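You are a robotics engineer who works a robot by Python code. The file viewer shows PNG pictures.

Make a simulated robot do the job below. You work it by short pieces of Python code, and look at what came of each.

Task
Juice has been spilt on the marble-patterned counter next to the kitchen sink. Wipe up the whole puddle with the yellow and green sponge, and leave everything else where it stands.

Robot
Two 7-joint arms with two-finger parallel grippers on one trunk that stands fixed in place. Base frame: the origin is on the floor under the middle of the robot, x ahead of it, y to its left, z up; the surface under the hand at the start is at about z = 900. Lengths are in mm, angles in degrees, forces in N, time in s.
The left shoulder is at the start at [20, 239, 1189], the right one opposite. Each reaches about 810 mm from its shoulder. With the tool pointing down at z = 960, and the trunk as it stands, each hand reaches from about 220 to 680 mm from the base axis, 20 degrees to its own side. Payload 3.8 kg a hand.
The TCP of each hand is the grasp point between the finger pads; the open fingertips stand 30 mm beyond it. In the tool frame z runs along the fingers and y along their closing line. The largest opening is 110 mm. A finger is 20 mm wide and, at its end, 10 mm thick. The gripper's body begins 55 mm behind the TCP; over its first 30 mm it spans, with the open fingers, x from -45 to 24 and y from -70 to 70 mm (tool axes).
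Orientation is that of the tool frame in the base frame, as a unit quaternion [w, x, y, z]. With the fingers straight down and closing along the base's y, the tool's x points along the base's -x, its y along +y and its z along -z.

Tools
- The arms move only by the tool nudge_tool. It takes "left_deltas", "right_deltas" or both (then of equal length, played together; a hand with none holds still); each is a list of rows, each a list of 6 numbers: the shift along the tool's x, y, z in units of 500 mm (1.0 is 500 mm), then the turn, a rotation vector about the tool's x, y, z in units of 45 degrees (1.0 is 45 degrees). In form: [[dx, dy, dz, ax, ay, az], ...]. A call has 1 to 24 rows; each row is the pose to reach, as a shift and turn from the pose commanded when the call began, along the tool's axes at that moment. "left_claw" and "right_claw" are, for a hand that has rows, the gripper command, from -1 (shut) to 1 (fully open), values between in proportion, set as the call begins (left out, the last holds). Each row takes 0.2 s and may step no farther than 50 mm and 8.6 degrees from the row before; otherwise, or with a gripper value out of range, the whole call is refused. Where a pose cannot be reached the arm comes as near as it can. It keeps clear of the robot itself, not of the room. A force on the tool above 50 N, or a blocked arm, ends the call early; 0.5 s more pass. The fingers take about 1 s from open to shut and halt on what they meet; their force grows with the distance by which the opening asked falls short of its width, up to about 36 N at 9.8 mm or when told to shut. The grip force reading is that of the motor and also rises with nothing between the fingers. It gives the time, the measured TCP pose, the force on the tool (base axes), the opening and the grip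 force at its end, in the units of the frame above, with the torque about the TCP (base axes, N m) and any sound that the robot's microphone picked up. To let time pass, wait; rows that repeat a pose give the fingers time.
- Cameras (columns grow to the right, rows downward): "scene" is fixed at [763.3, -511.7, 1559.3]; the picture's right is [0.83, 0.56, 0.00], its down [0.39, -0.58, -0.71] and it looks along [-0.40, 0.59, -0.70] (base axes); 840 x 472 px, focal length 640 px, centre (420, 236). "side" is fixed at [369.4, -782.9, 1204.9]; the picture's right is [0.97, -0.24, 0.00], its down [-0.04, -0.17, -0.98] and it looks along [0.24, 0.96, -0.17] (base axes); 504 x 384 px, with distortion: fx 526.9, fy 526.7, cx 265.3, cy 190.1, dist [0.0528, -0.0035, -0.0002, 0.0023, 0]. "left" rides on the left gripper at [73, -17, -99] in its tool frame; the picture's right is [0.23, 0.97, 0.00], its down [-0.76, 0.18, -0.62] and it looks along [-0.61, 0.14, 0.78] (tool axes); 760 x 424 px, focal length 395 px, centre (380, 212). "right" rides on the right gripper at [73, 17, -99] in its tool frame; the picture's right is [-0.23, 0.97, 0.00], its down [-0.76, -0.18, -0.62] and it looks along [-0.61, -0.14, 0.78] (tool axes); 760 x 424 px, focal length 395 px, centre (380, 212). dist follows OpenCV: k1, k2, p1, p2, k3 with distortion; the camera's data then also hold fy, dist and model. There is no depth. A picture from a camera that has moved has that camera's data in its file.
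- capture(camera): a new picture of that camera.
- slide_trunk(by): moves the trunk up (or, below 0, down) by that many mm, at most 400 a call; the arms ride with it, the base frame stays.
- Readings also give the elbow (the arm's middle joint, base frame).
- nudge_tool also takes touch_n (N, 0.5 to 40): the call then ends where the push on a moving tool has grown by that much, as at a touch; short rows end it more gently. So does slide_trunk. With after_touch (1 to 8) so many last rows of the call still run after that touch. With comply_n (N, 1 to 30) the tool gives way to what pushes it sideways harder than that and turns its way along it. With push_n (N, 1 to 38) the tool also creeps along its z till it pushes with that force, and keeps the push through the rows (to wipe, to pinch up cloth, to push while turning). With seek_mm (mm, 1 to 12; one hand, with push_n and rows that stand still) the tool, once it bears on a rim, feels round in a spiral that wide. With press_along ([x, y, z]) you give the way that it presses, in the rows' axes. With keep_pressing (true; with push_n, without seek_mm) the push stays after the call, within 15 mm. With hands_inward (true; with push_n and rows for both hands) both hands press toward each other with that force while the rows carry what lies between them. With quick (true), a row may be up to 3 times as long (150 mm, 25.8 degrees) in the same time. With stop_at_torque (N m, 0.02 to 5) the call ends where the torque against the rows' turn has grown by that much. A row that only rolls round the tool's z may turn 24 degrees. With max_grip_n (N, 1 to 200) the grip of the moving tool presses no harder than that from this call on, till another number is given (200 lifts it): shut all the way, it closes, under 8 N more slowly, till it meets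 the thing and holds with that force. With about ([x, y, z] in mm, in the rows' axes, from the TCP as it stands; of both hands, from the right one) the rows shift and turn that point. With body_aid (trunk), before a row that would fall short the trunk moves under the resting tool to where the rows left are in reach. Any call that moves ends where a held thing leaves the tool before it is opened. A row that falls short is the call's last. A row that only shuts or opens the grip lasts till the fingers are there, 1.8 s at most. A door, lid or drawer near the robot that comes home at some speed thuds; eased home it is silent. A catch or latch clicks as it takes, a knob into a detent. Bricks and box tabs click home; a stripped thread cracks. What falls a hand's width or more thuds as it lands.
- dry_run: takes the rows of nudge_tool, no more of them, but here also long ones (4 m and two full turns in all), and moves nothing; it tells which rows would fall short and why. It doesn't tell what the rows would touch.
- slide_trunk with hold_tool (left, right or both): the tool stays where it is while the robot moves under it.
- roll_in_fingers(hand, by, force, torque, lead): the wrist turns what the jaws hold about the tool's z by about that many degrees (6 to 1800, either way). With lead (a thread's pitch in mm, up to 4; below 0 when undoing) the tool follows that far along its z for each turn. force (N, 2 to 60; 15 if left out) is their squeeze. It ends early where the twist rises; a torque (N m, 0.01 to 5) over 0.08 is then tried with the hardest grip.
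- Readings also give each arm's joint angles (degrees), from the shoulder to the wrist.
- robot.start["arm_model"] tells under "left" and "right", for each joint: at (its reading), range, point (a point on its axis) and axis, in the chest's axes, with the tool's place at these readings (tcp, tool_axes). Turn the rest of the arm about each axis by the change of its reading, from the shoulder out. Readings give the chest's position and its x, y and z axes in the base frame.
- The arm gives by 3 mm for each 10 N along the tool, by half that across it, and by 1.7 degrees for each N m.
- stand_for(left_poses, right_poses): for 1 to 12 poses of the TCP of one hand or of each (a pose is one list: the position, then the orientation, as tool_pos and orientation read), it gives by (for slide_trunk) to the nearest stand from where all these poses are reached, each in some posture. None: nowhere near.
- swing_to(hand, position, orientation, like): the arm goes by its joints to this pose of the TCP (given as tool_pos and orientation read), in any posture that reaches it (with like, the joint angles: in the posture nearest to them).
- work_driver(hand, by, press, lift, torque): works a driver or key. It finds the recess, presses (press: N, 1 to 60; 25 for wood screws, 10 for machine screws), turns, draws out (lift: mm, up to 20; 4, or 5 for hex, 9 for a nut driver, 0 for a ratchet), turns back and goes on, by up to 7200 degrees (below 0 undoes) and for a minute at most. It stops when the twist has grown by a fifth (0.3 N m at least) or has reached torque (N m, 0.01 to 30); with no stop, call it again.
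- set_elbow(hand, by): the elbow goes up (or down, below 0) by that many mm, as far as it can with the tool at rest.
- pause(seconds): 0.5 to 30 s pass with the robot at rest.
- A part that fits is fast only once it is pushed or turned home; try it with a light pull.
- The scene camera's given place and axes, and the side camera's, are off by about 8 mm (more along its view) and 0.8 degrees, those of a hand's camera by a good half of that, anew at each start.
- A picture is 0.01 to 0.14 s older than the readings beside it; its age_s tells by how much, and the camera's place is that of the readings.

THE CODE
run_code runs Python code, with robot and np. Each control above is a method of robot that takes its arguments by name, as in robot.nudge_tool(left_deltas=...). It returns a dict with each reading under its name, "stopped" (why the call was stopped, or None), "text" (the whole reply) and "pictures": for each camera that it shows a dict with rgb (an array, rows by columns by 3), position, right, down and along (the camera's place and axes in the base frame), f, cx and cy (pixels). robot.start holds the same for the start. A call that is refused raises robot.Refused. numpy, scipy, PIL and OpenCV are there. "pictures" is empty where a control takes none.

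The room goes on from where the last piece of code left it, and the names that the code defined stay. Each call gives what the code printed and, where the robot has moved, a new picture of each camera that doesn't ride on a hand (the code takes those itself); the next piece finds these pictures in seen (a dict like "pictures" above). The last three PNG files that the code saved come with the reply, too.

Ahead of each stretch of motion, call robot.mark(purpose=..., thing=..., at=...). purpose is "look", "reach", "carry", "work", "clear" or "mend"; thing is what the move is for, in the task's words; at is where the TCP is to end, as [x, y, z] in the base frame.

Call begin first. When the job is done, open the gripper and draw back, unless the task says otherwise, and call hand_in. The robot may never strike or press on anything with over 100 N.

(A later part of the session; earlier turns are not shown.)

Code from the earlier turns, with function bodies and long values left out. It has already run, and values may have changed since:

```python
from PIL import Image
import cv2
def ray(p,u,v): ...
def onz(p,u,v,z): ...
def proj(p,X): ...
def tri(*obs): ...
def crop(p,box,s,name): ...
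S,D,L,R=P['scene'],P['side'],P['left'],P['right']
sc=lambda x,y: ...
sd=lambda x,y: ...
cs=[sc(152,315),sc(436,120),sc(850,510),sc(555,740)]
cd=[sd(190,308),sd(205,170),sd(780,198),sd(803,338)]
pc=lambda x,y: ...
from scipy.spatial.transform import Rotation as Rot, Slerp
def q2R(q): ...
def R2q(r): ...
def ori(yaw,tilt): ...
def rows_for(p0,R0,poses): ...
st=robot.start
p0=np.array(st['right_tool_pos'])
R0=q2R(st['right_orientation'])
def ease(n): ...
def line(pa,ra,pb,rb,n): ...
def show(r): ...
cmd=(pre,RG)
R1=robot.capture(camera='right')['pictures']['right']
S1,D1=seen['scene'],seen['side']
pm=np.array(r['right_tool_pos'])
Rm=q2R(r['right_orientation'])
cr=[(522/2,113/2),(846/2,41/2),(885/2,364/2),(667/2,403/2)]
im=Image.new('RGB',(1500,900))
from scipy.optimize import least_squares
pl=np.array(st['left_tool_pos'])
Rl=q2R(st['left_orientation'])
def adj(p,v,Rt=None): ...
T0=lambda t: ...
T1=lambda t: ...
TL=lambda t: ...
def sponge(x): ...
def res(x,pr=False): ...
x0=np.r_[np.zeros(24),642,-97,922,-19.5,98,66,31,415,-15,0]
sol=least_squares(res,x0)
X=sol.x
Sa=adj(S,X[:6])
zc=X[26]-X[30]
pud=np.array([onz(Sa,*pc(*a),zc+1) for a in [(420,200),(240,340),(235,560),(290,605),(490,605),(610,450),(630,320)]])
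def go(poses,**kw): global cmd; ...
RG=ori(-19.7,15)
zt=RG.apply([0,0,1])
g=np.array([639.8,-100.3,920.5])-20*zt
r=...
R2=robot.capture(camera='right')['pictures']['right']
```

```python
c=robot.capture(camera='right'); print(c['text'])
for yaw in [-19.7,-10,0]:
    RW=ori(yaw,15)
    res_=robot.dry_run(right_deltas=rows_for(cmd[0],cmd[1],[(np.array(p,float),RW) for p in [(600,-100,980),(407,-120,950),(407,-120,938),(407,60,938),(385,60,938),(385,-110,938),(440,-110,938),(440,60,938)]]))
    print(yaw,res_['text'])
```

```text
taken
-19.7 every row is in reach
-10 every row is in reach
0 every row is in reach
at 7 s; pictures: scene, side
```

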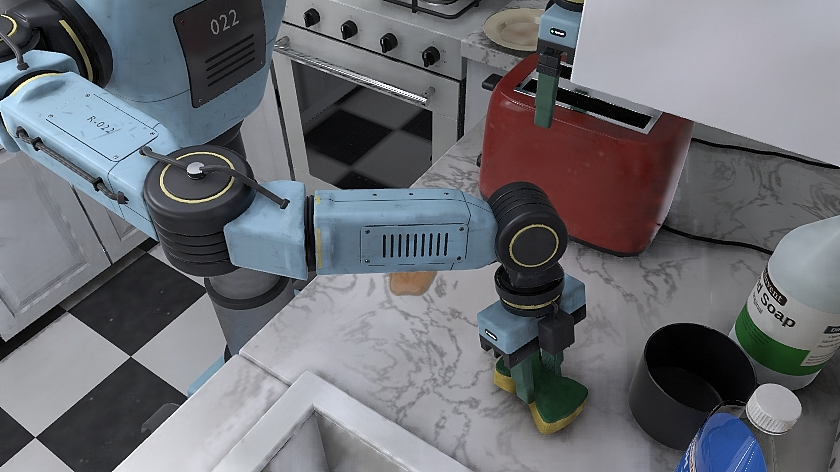

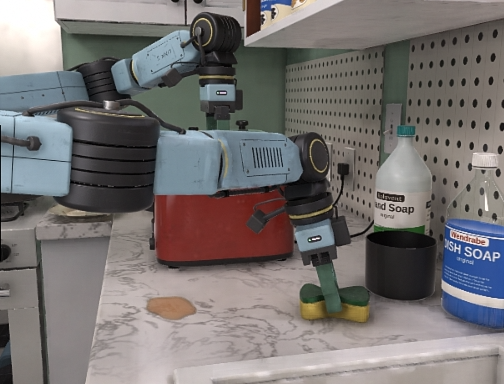

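```python
def bez(pts,ra,rb,n):
    pts=[np.array(p,float) for p in pts]; sl=Slerp([0,1],Rot.concatenate([ra,rb])); out=[]
    for s in ease(n):
        q=pts
        while len(q)>1: q=[a+(b-a)*s for a,b in zip(q[:-1],q[1:])]
        out.append((q[0],sl(min(3*s*s-2*s**3,1.0))))
    return out
RW=ori(0,15)
w0=np.array([407,48,943.])
path=bez([cmd[0],cmd[0]+[-15,5,65],w0+[10,-5,65],w0],cmd[1],RW,15)
print(max(np.linalg.norm(a[0]-b[0]) for a,b in zip(path[:-1],path[1:])))
robot.mark(purpose='carry',thing='yellow and green sponge',at=[float(v) for v in w0])
r=go(path,right_claw=-0.29); print(r['text'])
R2=robot.capture(camera='right')['pictures']['right']
crop(R2,(0,0,760,424),1,'r2.png')
crop(robot.capture(camera='side')['pictures']['side'],(110,230,240,335),8,'b.png')
```

```text
40.28771360715028
time_s: 10.6
left_tool_pos: [513.1, 175.7, 1129.6]
left_orientation: [0.0, 0.001, 1.0, 0.0]
left_contact_force: [0.3, -0.3, 0.4]
left_moment: [-0.02, -0.01, -0.04]
left_gripper_width: 110.1
left_grasp_force: 0.2
left_joint angles: [96.4, 30.1, -76.4, 79.6, -87.4, 107.5, -129.4]
left_elbow: [310.5, 377.4, 1227.9]
right_tool_pos: [405.4, 49.4, 945.4]
right_orientation: [0.133, 0.0, 0.991, 0.0]
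right_contact_force: [-0.1, 0.7, 0.9]
right_moment: [0.03, 0.02, -0.02]
right_gripper_width: 40.8
right_grasp_force: 7.6
right_joint angles: [83.1, 7.1, -93.4, 99.4, -112.7, 87.8, -86.5]
right_elbow: [340.8, -250.4, 1148.0]
right joints allow a turn about the tool's z of: [280.0, -90.0]
trunk travel left (down, up): [-285.0, 285.0]
chest position: [0.4, -0.9, 1188.5]
chest axes: [[1.0, 0.0, 0.0], [0.0, 1.0, 0.0], [0.0, 0.0, 1.0]]
at 11 s; pictures: scene, side, r2.png, b.png
```

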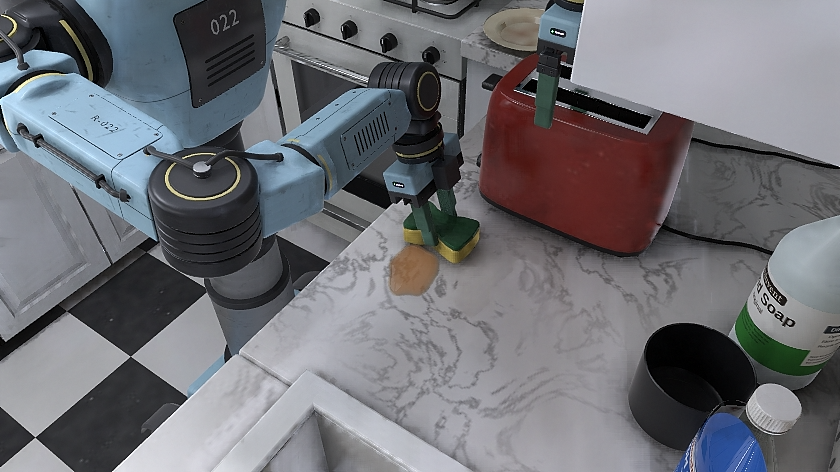

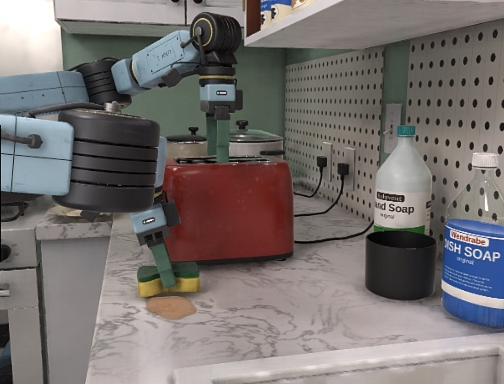

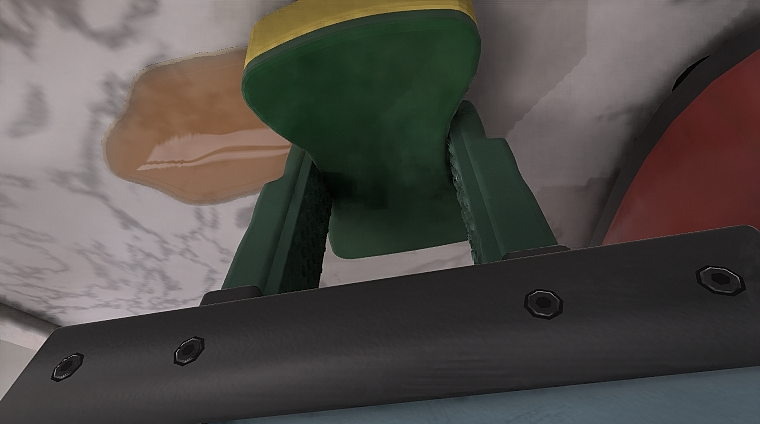

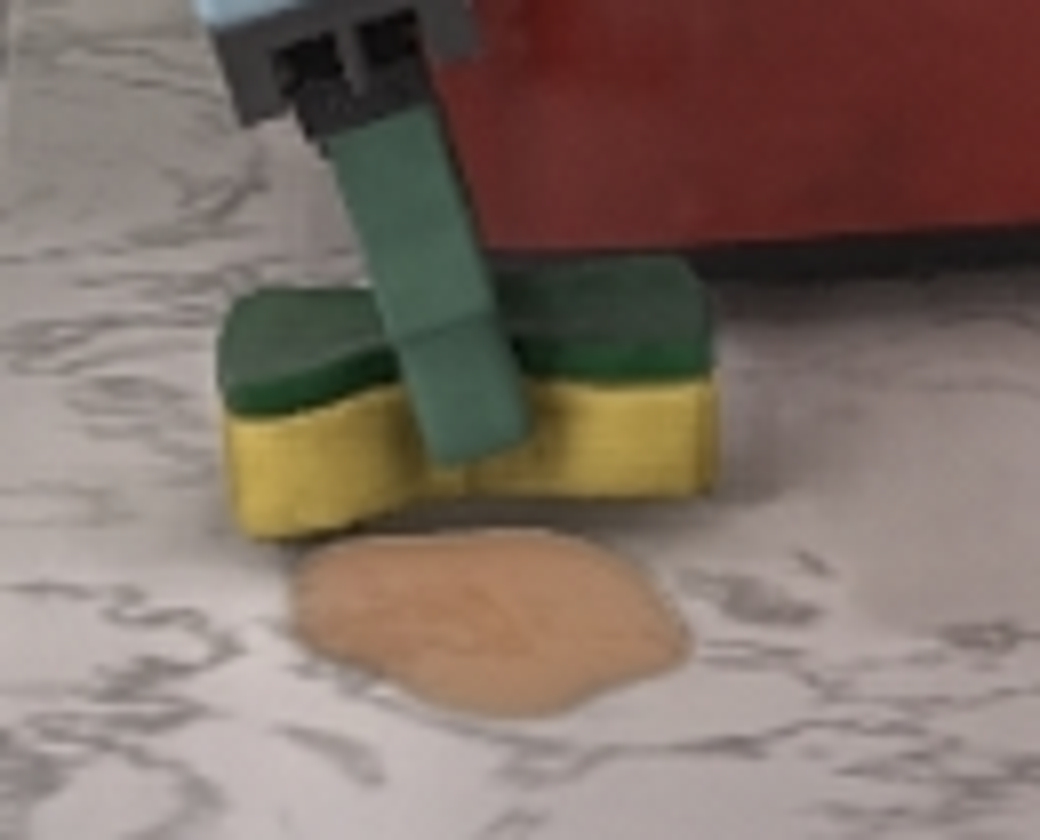

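```python
cmd=(np.array(r['right_tool_pos']),RW)
dn=[float(v) for v in RW.inv().apply([0,0,-1])]
a=cmd[0].copy(); w1=np.array([406.5,-108,940.])
n=24; v=np.r_[0.1,0.25,0.5,0.8,np.ones(18),0.7,0.3]; s=np.cumsum(v)/v.sum()
path=[(np.array([a[0]+(w1[0]-a[0])*t,a[1]+(w1[1]-a[1])*t,a[2]+(w1[2]-a[2])*min(1,(i+1)/3)]),RW) for i,t in enumerate(s)]
robot.mark(purpose='work',thing='puddle of juice',at=[float(v) for v in w1])
r=go(path,push_n=5,press_along=dn); print(r['text'])
R3=robot.capture(camera='right')['pictures']['right']
crop(R3,(0,0,760,424),2,'r2.png')
crop(robot.capture(camera='side')['pictures']['side'],(110,255,250,360),8,'b.png')
crop(robot.capture(camera='scene')['pictures']['scene'],(320,200,500,360),6,'c.png')
```

```text
time_s: 15.8
left_tool_pos: [514.1, 176.3, 1129.3]
left_orientation: [0.0, 0.001, 1.0, 0.0]
left_contact_force: [0.7, 1.1, -0.3]
left_moment: [-0.01, -0.05, 0.0]
left_gripper_width: 110.1
left_grasp_force: 0.1
left_joint angles: [96.4, 30.1, -76.4, 79.6, -87.4, 107.5, -129.4]
left_elbow: [310.5, 377.4, 1227.9]
right_tool_pos: [406.9, -105.5, 937.3]
right_orientation: [0.134, 0.0, 0.991, 0.004]
right_contact_force: [0.6, 3.1, 5.3]
right_moment: [0.09, -0.03, 0.0]
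right_gripper_width: 41.2
right_grasp_force: 8.0
right_joint angles: [83.4, 34.9, -95.3, 118.6, -114.6, 82.8, -94.0]
right_elbow: [299.0, -399.8, 1152.7]
right joints allow a turn about the tool's z of: [290.0, -80.0]
trunk travel left (down, up): [-285.0, 285.0]
chest position: [1.0, 1.6, 1188.5]
chest axes: [[1.0, 0.0, 0.0003], [0.0, 1.0, -0.0005], [-0.0003, 0.0005, 1.0]]
at 16 s; pictures: scene, side, r2.png, b.png, c.png
```

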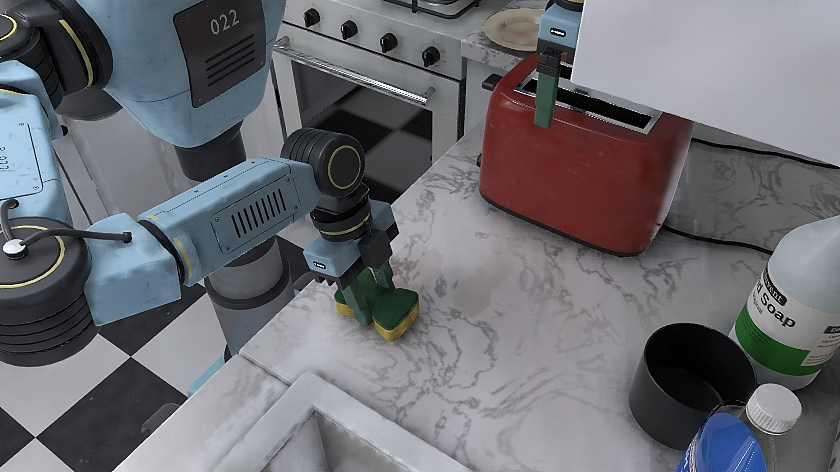

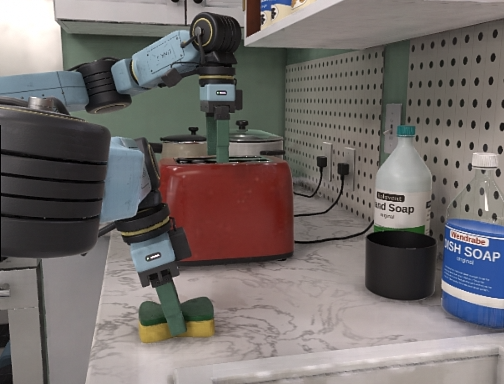

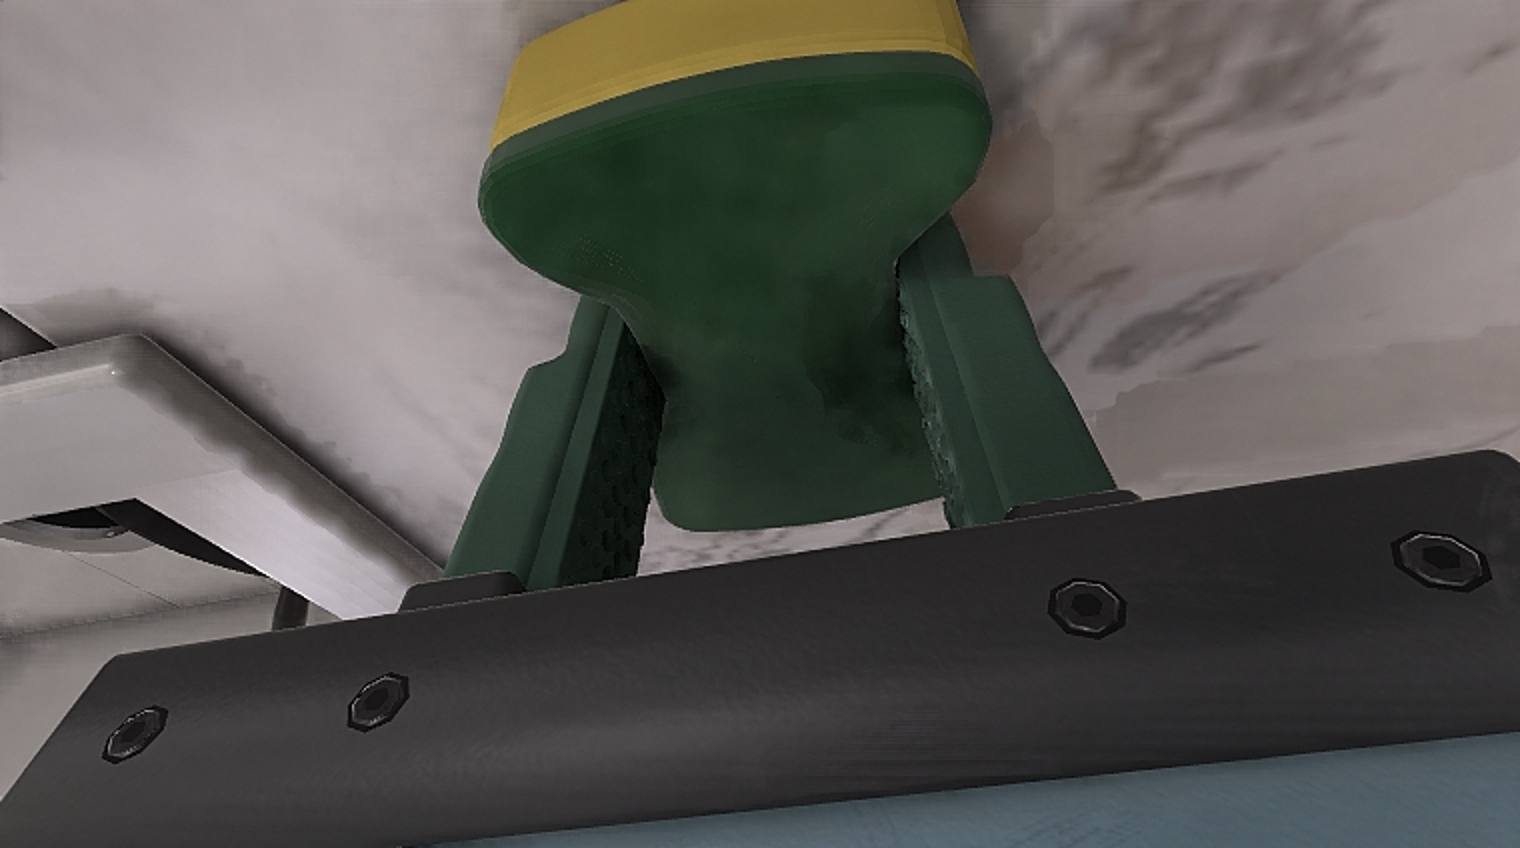

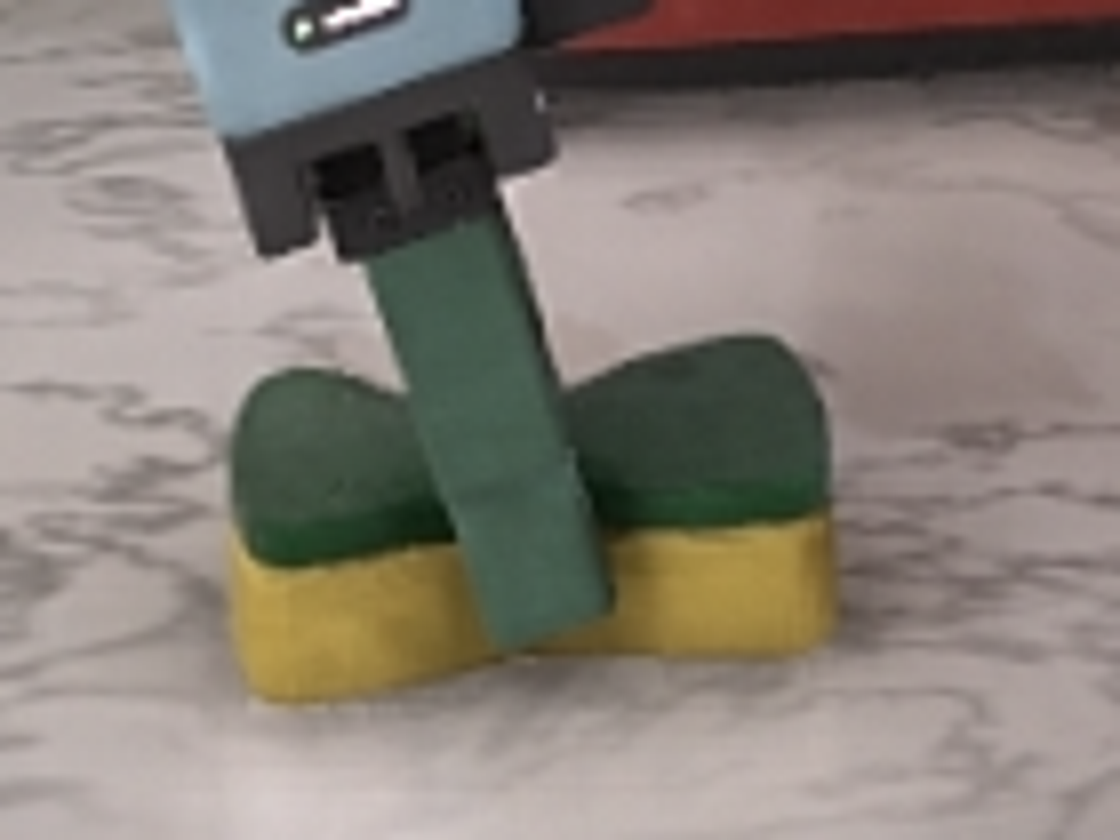

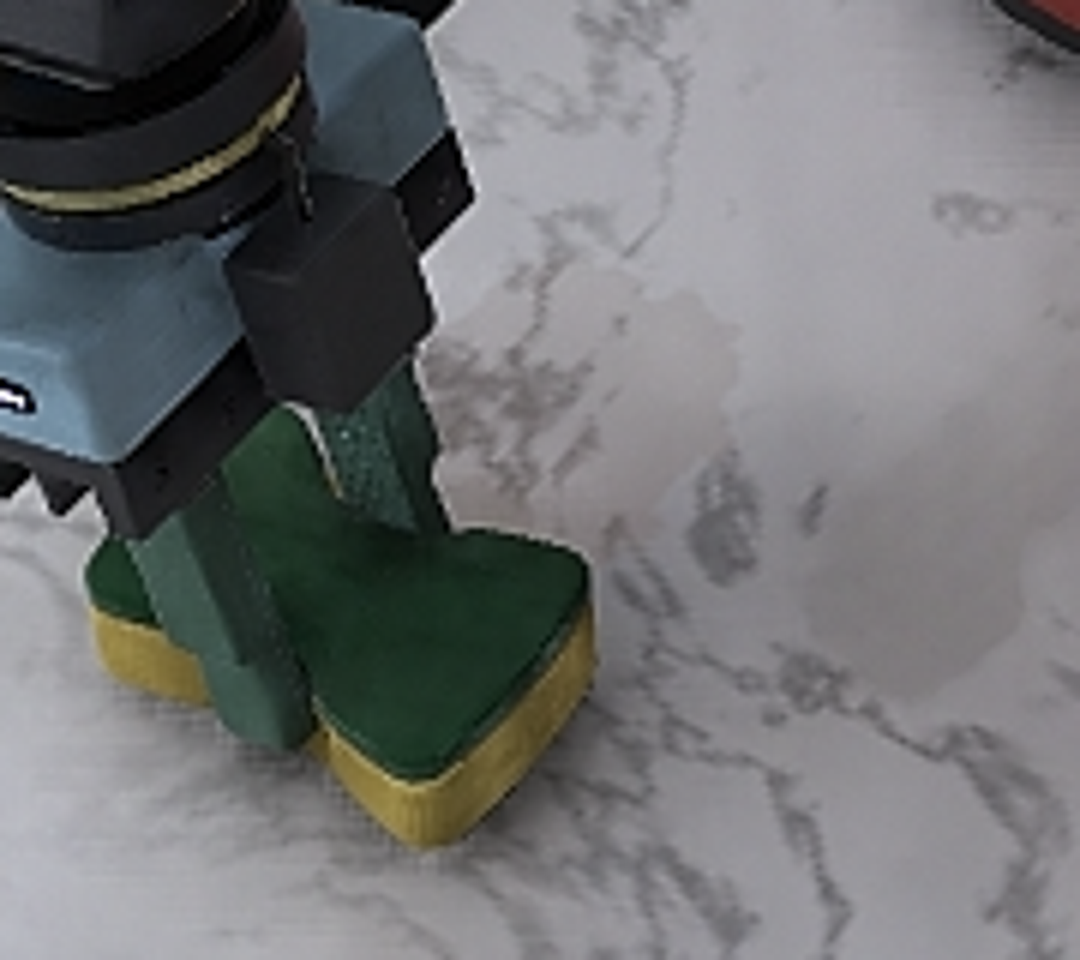

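```python
def stroke(to,n=24,push=5):
    global cmd
    a=np.array(r['right_tool_pos']); cmd=(a,RW)
    b=np.array([to[0],to[1],a[2]])
    v=np.r_[0.3,0.7,np.ones(n-4),0.7,0.3]; s=np.cumsum(v)/v.sum()
    robot.mark(purpose='work',thing='puddle of juice',at=[float(v) for v in b])
    return go([(a+(b-a)*t,RW) for t in s],push_n=push,press_along=dn)
r=stroke((407,55)); print(r['text'])
R4=robot.capture(camera='right')['pictures']['right']
crop(R4,(0,0,760,424),2,'r2.png')
D4=robot.capture(camera='side')['pictures']['side'];S4=robot.capture(camera='scene')['pictures']['scene']
crop(D4,(110,255,250,360),8,'b.png')
crop(S4,(320,200,500,360),6,'c.png')
```

```text
time_s: 21.3
left_tool_pos: [513.6, 175.3, 1129.8]
left_orientation: [0.0, 0.001, 1.0, 0.0]
left_contact_force: [1.2, 0.0, 0.3]
left_moment: [0.01, -0.03, -0.02]
left_gripper_width: 110.1
left_grasp_force: 0.0
left_joint angles: [96.4, 30.1, -76.4, 79.6, -87.4, 107.5, -129.4]
left_elbow: [310.5, 377.4, 1227.9]
right_tool_pos: [408.0, 52.8, 936.8]
right_orientation: [0.133, 0.0, 0.991, -0.002]
right_contact_force: [0.0, -1.8, 5.0]
right_moment: [-0.07, 0.0, -0.01]
right_gripper_width: 41.2
right_grasp_force: 8.3
right_joint angles: [82.6, 6.3, -94.2, 98.2, -113.4, 87.1, -86.7]
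right_elbow: [343.0, -247.9, 1142.6]
right joints allow a turn about the tool's z of: [280.0, -90.0]
trunk travel left (down, up): [-285.0, 285.0]
chest position: [0.1, -0.4, 1188.6]
chest axes: [[1.0, 0.0, 0.0003], [0.0, 1.0, 0.0002], [-0.0003, -0.0002, 1.0]]
at 21 s; pictures: scene, side, r2.png, b.png, c.png
```

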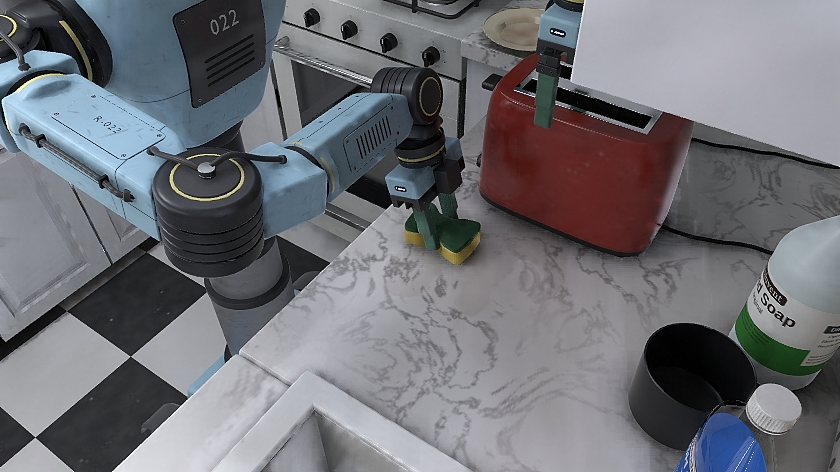

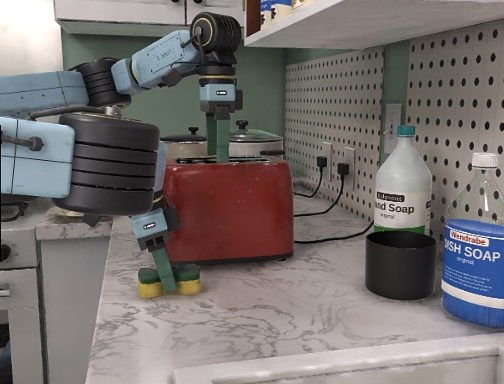

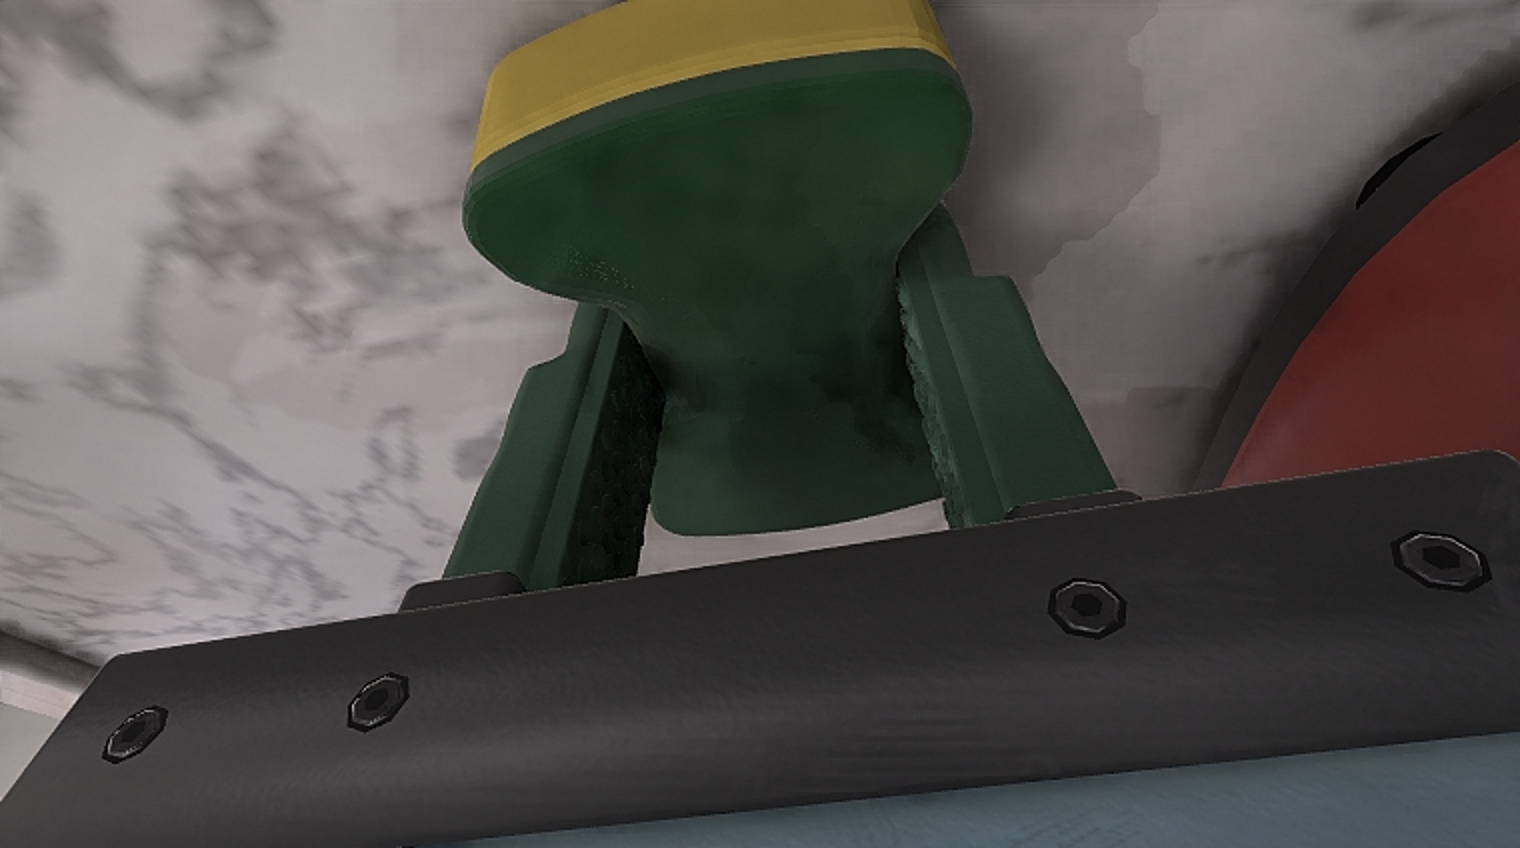

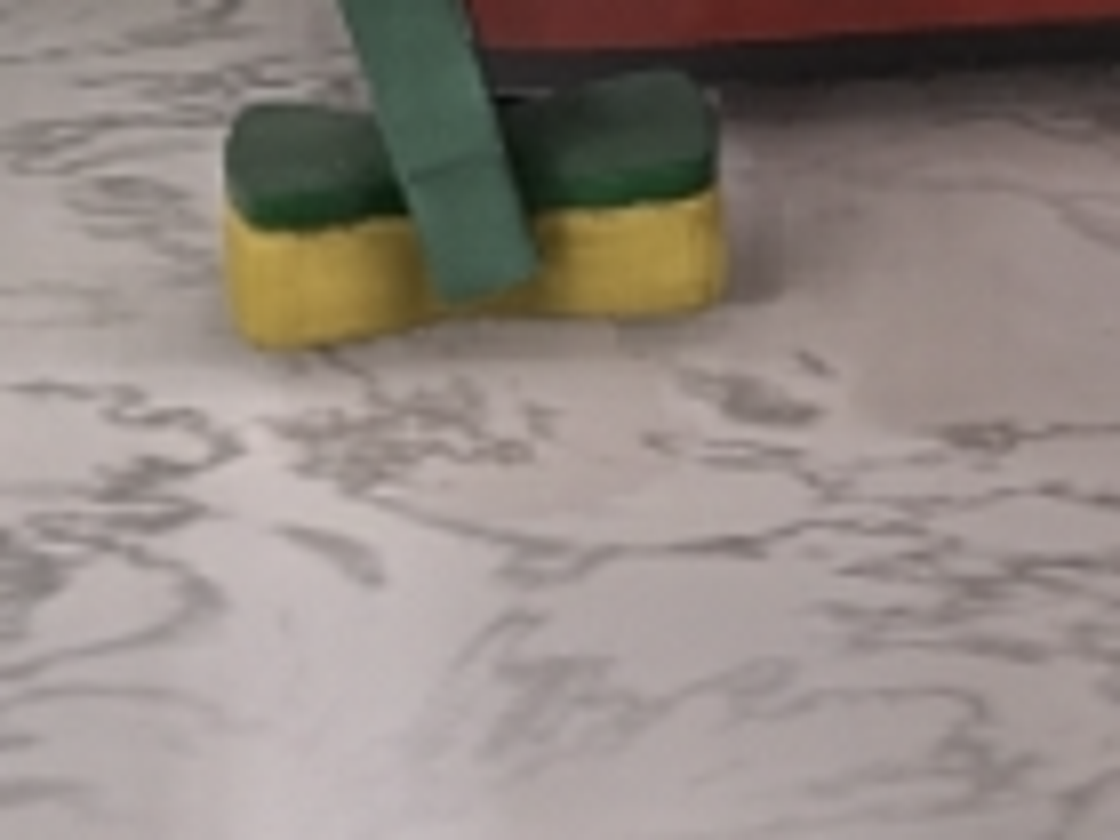

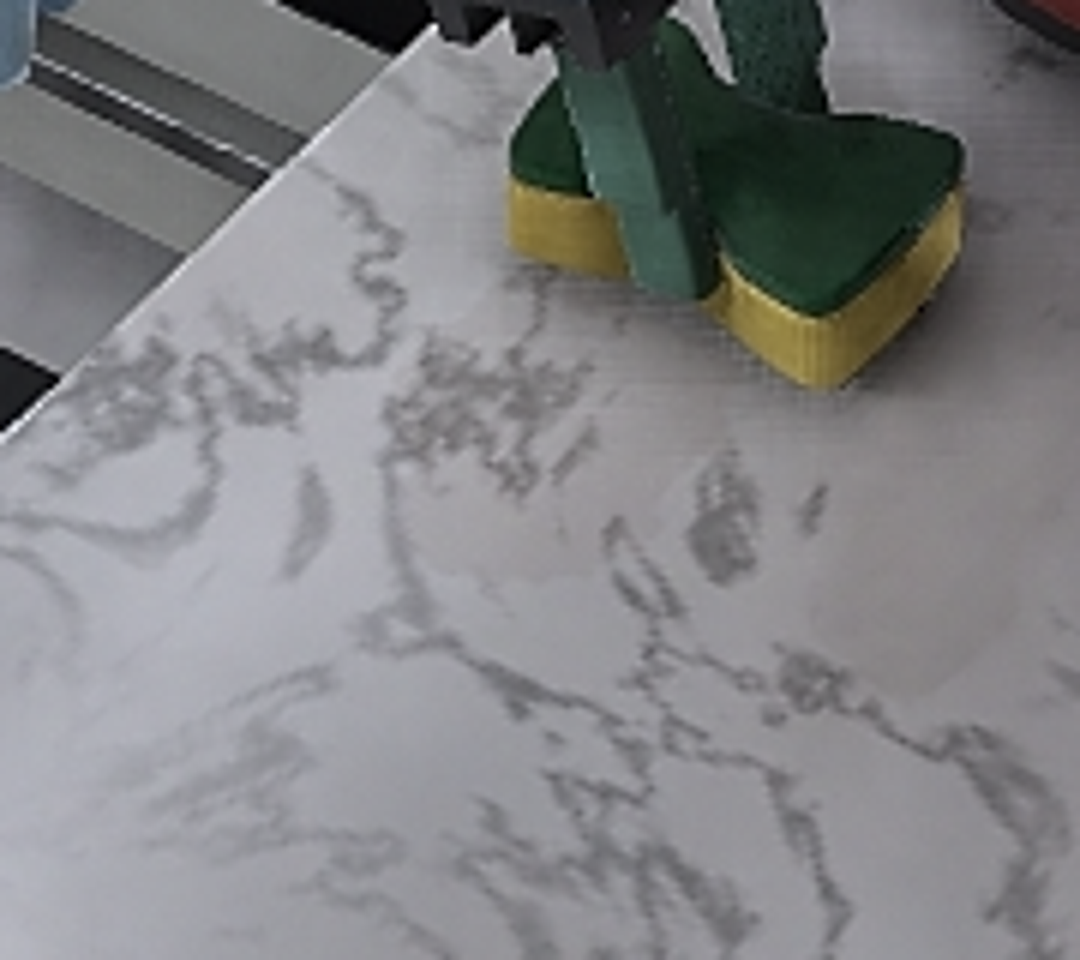

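```python
def avg(cam,n=6):
    ps=[robot.capture(camera=cam)['pictures'][cam] for _ in range(n)]
    q=dict(ps[0]); q['rgb']=np.mean([p['rgb'].astype(float) for p in ps],0); return q
def chroma(p,box,s,gain=2500):
    a=np.array(p['rgb'],float)[box[1]:box[3],box[0]:box[2]]
    a=cv2.GaussianBlur(a,(0,0),0.8)
    c=(a[...,0]-a[...,2])/(a.sum(2)/3+1); c=c-np.median(c)
    im=Image.fromarray(np.clip(128+c*gain,0,255).astype(np.uint8)); return im.resize((im.width*s,im.height*s),Image.BICUBIC).convert('RGB')
def plain(p,box,s):
    im=Image.fromarray(np.array(p['rgb']).astype(np.uint8)).crop(box); return im.resize((im.width*s,im.height*s),Image.BICUBIC)
box=(320,190,560,370)
S4=avg('scene')
im=Image.new('RGB',(1440,1080))
im.paste(plain(S,box,3),(0,0));im.paste(plain(S4,box,3),(720,0));im.paste(chroma(S,box,3),(0,540));im.paste(chroma(S4,box,3),(720,540));im.save('a.png')
```

```text
at 21 s; pictures: a.png
```

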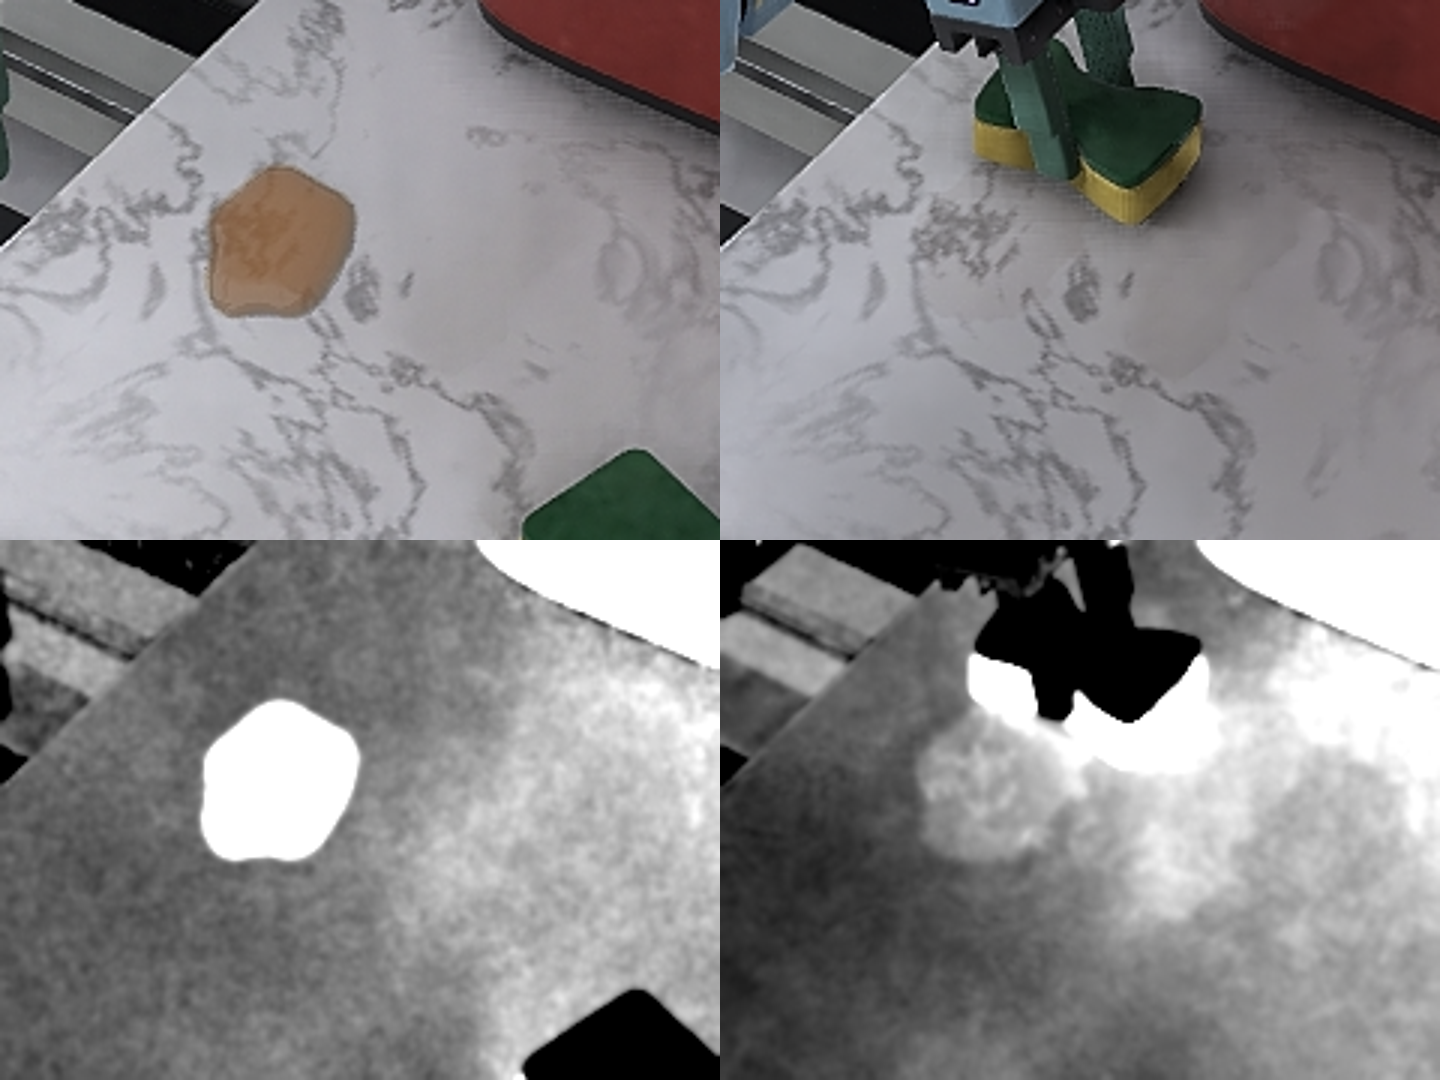

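```python
r=stroke((407,-122),push=6); show(r)
S5=avg('scene'); R5=avg('right')
im=Image.new('RGB',(1440,1080))
im.paste(plain(S4,box,3),(0,0));im.paste(plain(S5,box,3),(720,0));im.paste(chroma(S4,box,3),(0,540));im.paste(chroma(S5,box,3),(720,540));im.save('a.png')
im=Image.new('RGB',(1520,1120)); b2=(0,0,760,280)
im.paste(plain(R5,b2,2),(0,0));im.paste(chroma(R5,b2,2),(0,560));im.save('b.png')
```

```text
stopped None
time_s 26.4
right_tool_pos [407.7, -120.1, 934.7]
right_orientation [0.132, -0.002, 0.991, 0.005]
right_contact_force [0.5, 4.0, 5.4]
right_moment [0.14, -0.02, -0.01]
right_gripper_width 41.2
right_grasp_force 8.3
right_joint angles [83.5, 37.6, -95.7, 119.7, -114.5, 81.8, -95.5]
right_elbow [291.2, -413.5, 1150.8]
left_tool_pos [512.5, 175.2, 1129.7]
left_contact_force [1.3, 0.4, -0.3]
chest position [0.5, -0.4, 1188.5]
at 26 s; pictures: scene, side, a.png, b.png
```

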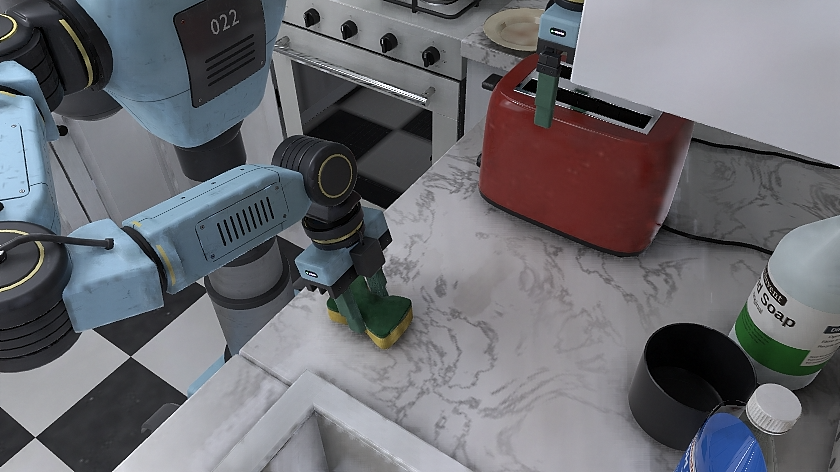

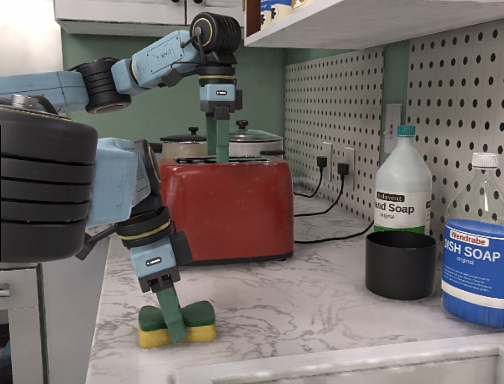

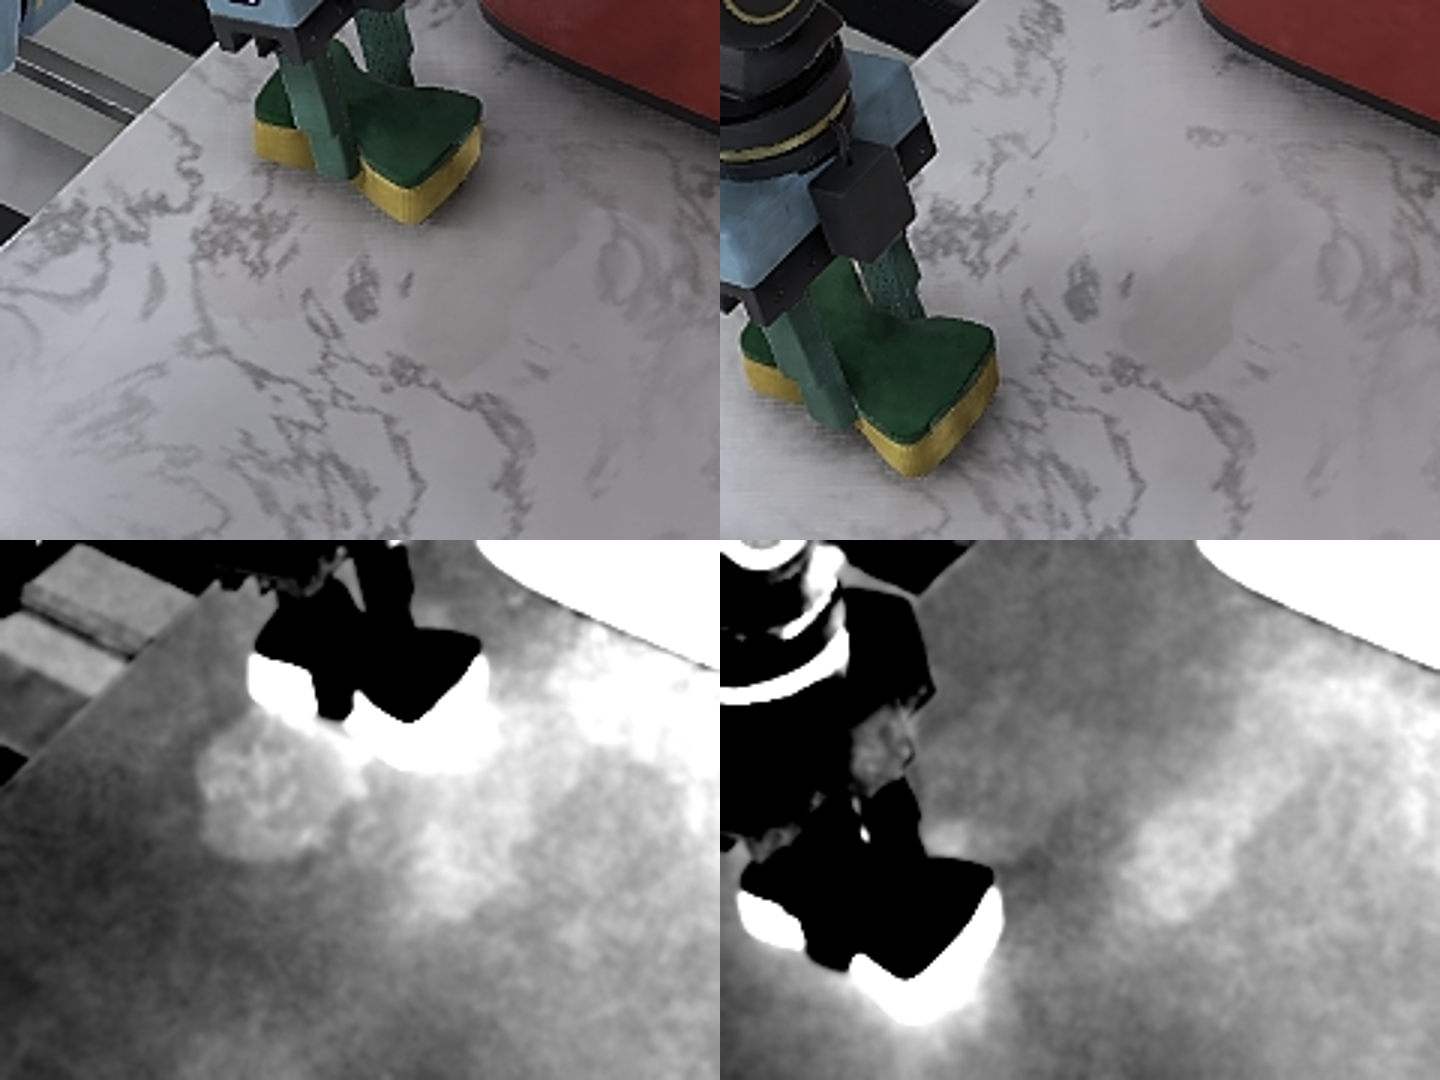

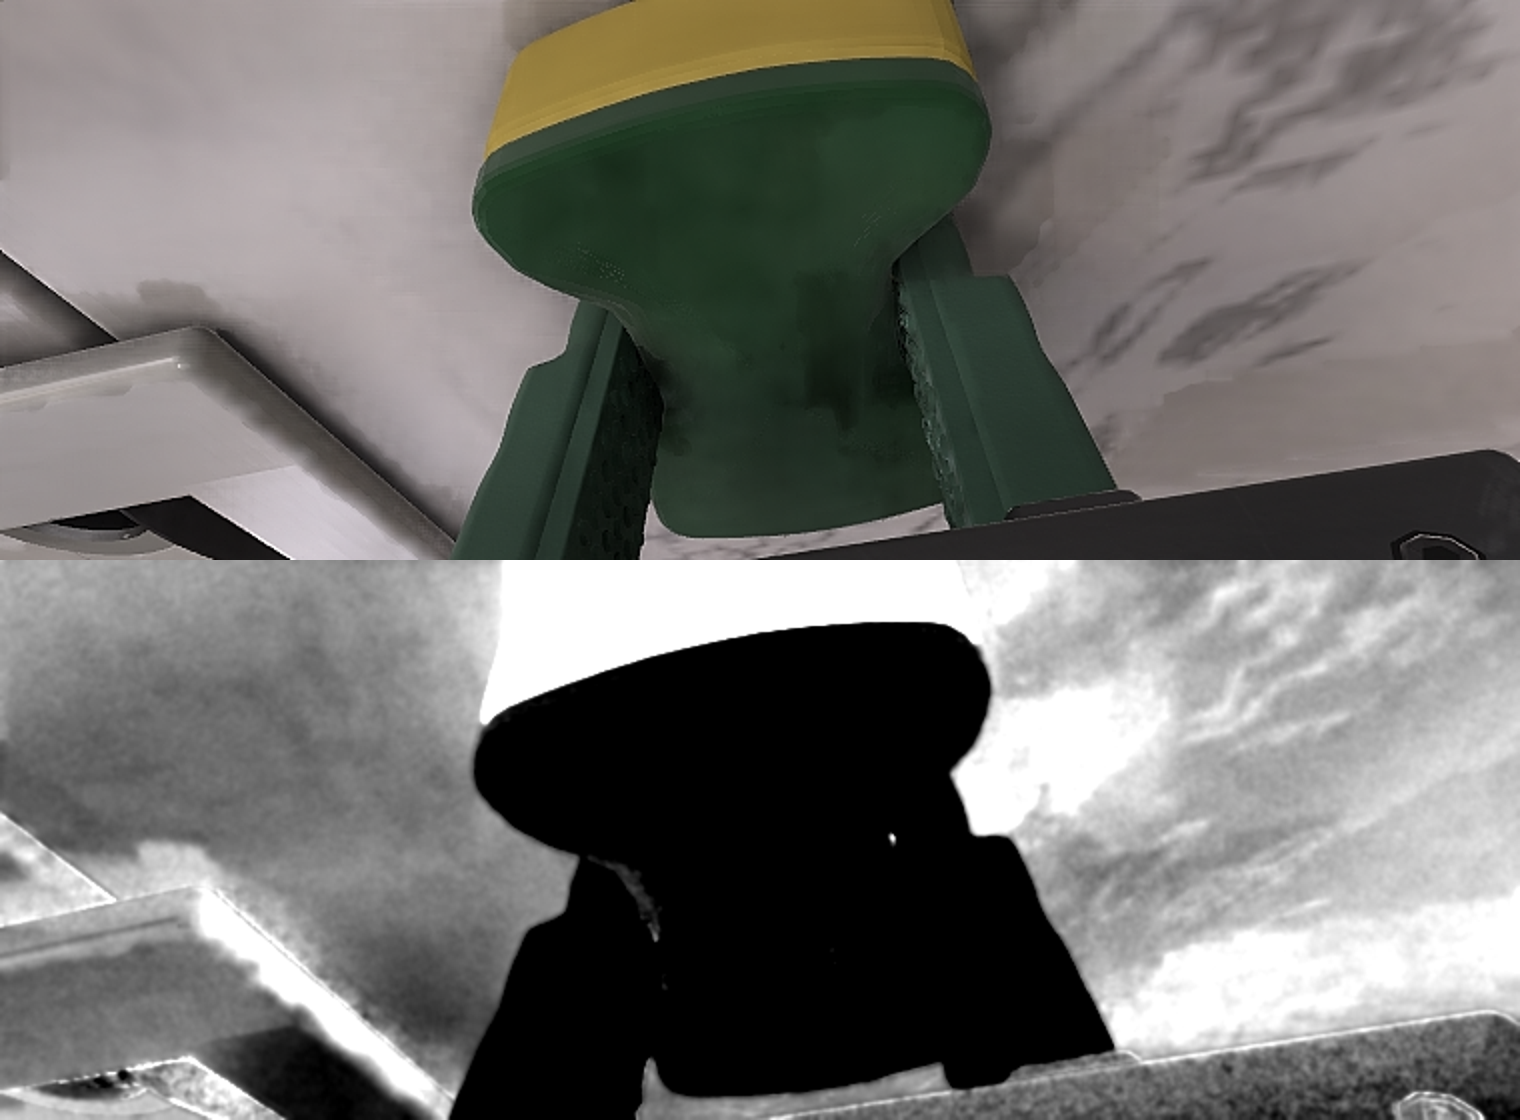

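```python
print(onz(Sa,400,290,900.5))
r=stroke((407,25),n=22,push=5); show(r)
S6=avg('scene'); R6=avg('right'); D6=avg('side')
im=Image.new('RGB',(1440,1080)); bd=(80,250,260,385-1)
im.paste(plain(S6,box,3),(0,0));im.paste(plain(D6,bd,4),(720,0));im.paste(chroma(S6,box,3),(0,540));im.paste(chroma(D6,bd,4),(720,540));im.save('a.png')
im=Image.new('RGB',(1520,1120))
im.paste(plain(R6,b2,2),(0,0));im.paste(chroma(R6,b2,2,1500),(0,560));im.save('b.png')
```

```text
[416.8 -60.7 900.5]
stopped None
time_s 31.3
right_tool_pos [405.8, 22.1, 936.8]
right_orientation [0.132, 0.0, 0.991, -0.001]
right_contact_force [-0.6, -2.2, 5.6]
right_moment [-0.11, -0.03, 0.02]
right_gripper_width 41.2
right_grasp_force 8.3
right_joint angles [82.7, 11.7, -94.5, 103.3, -113.5, 86.6, -86.9]
right_elbow [339.0, -277.1, 1144.8]
left_tool_pos [513.3, 175.9, 1128.3]
left_contact_force [0.1, -0.3, 0.6]
chest position [-0.7, -0.6, 1188.6]
at 31 s; pictures: scene, side, a.png, b.png
```

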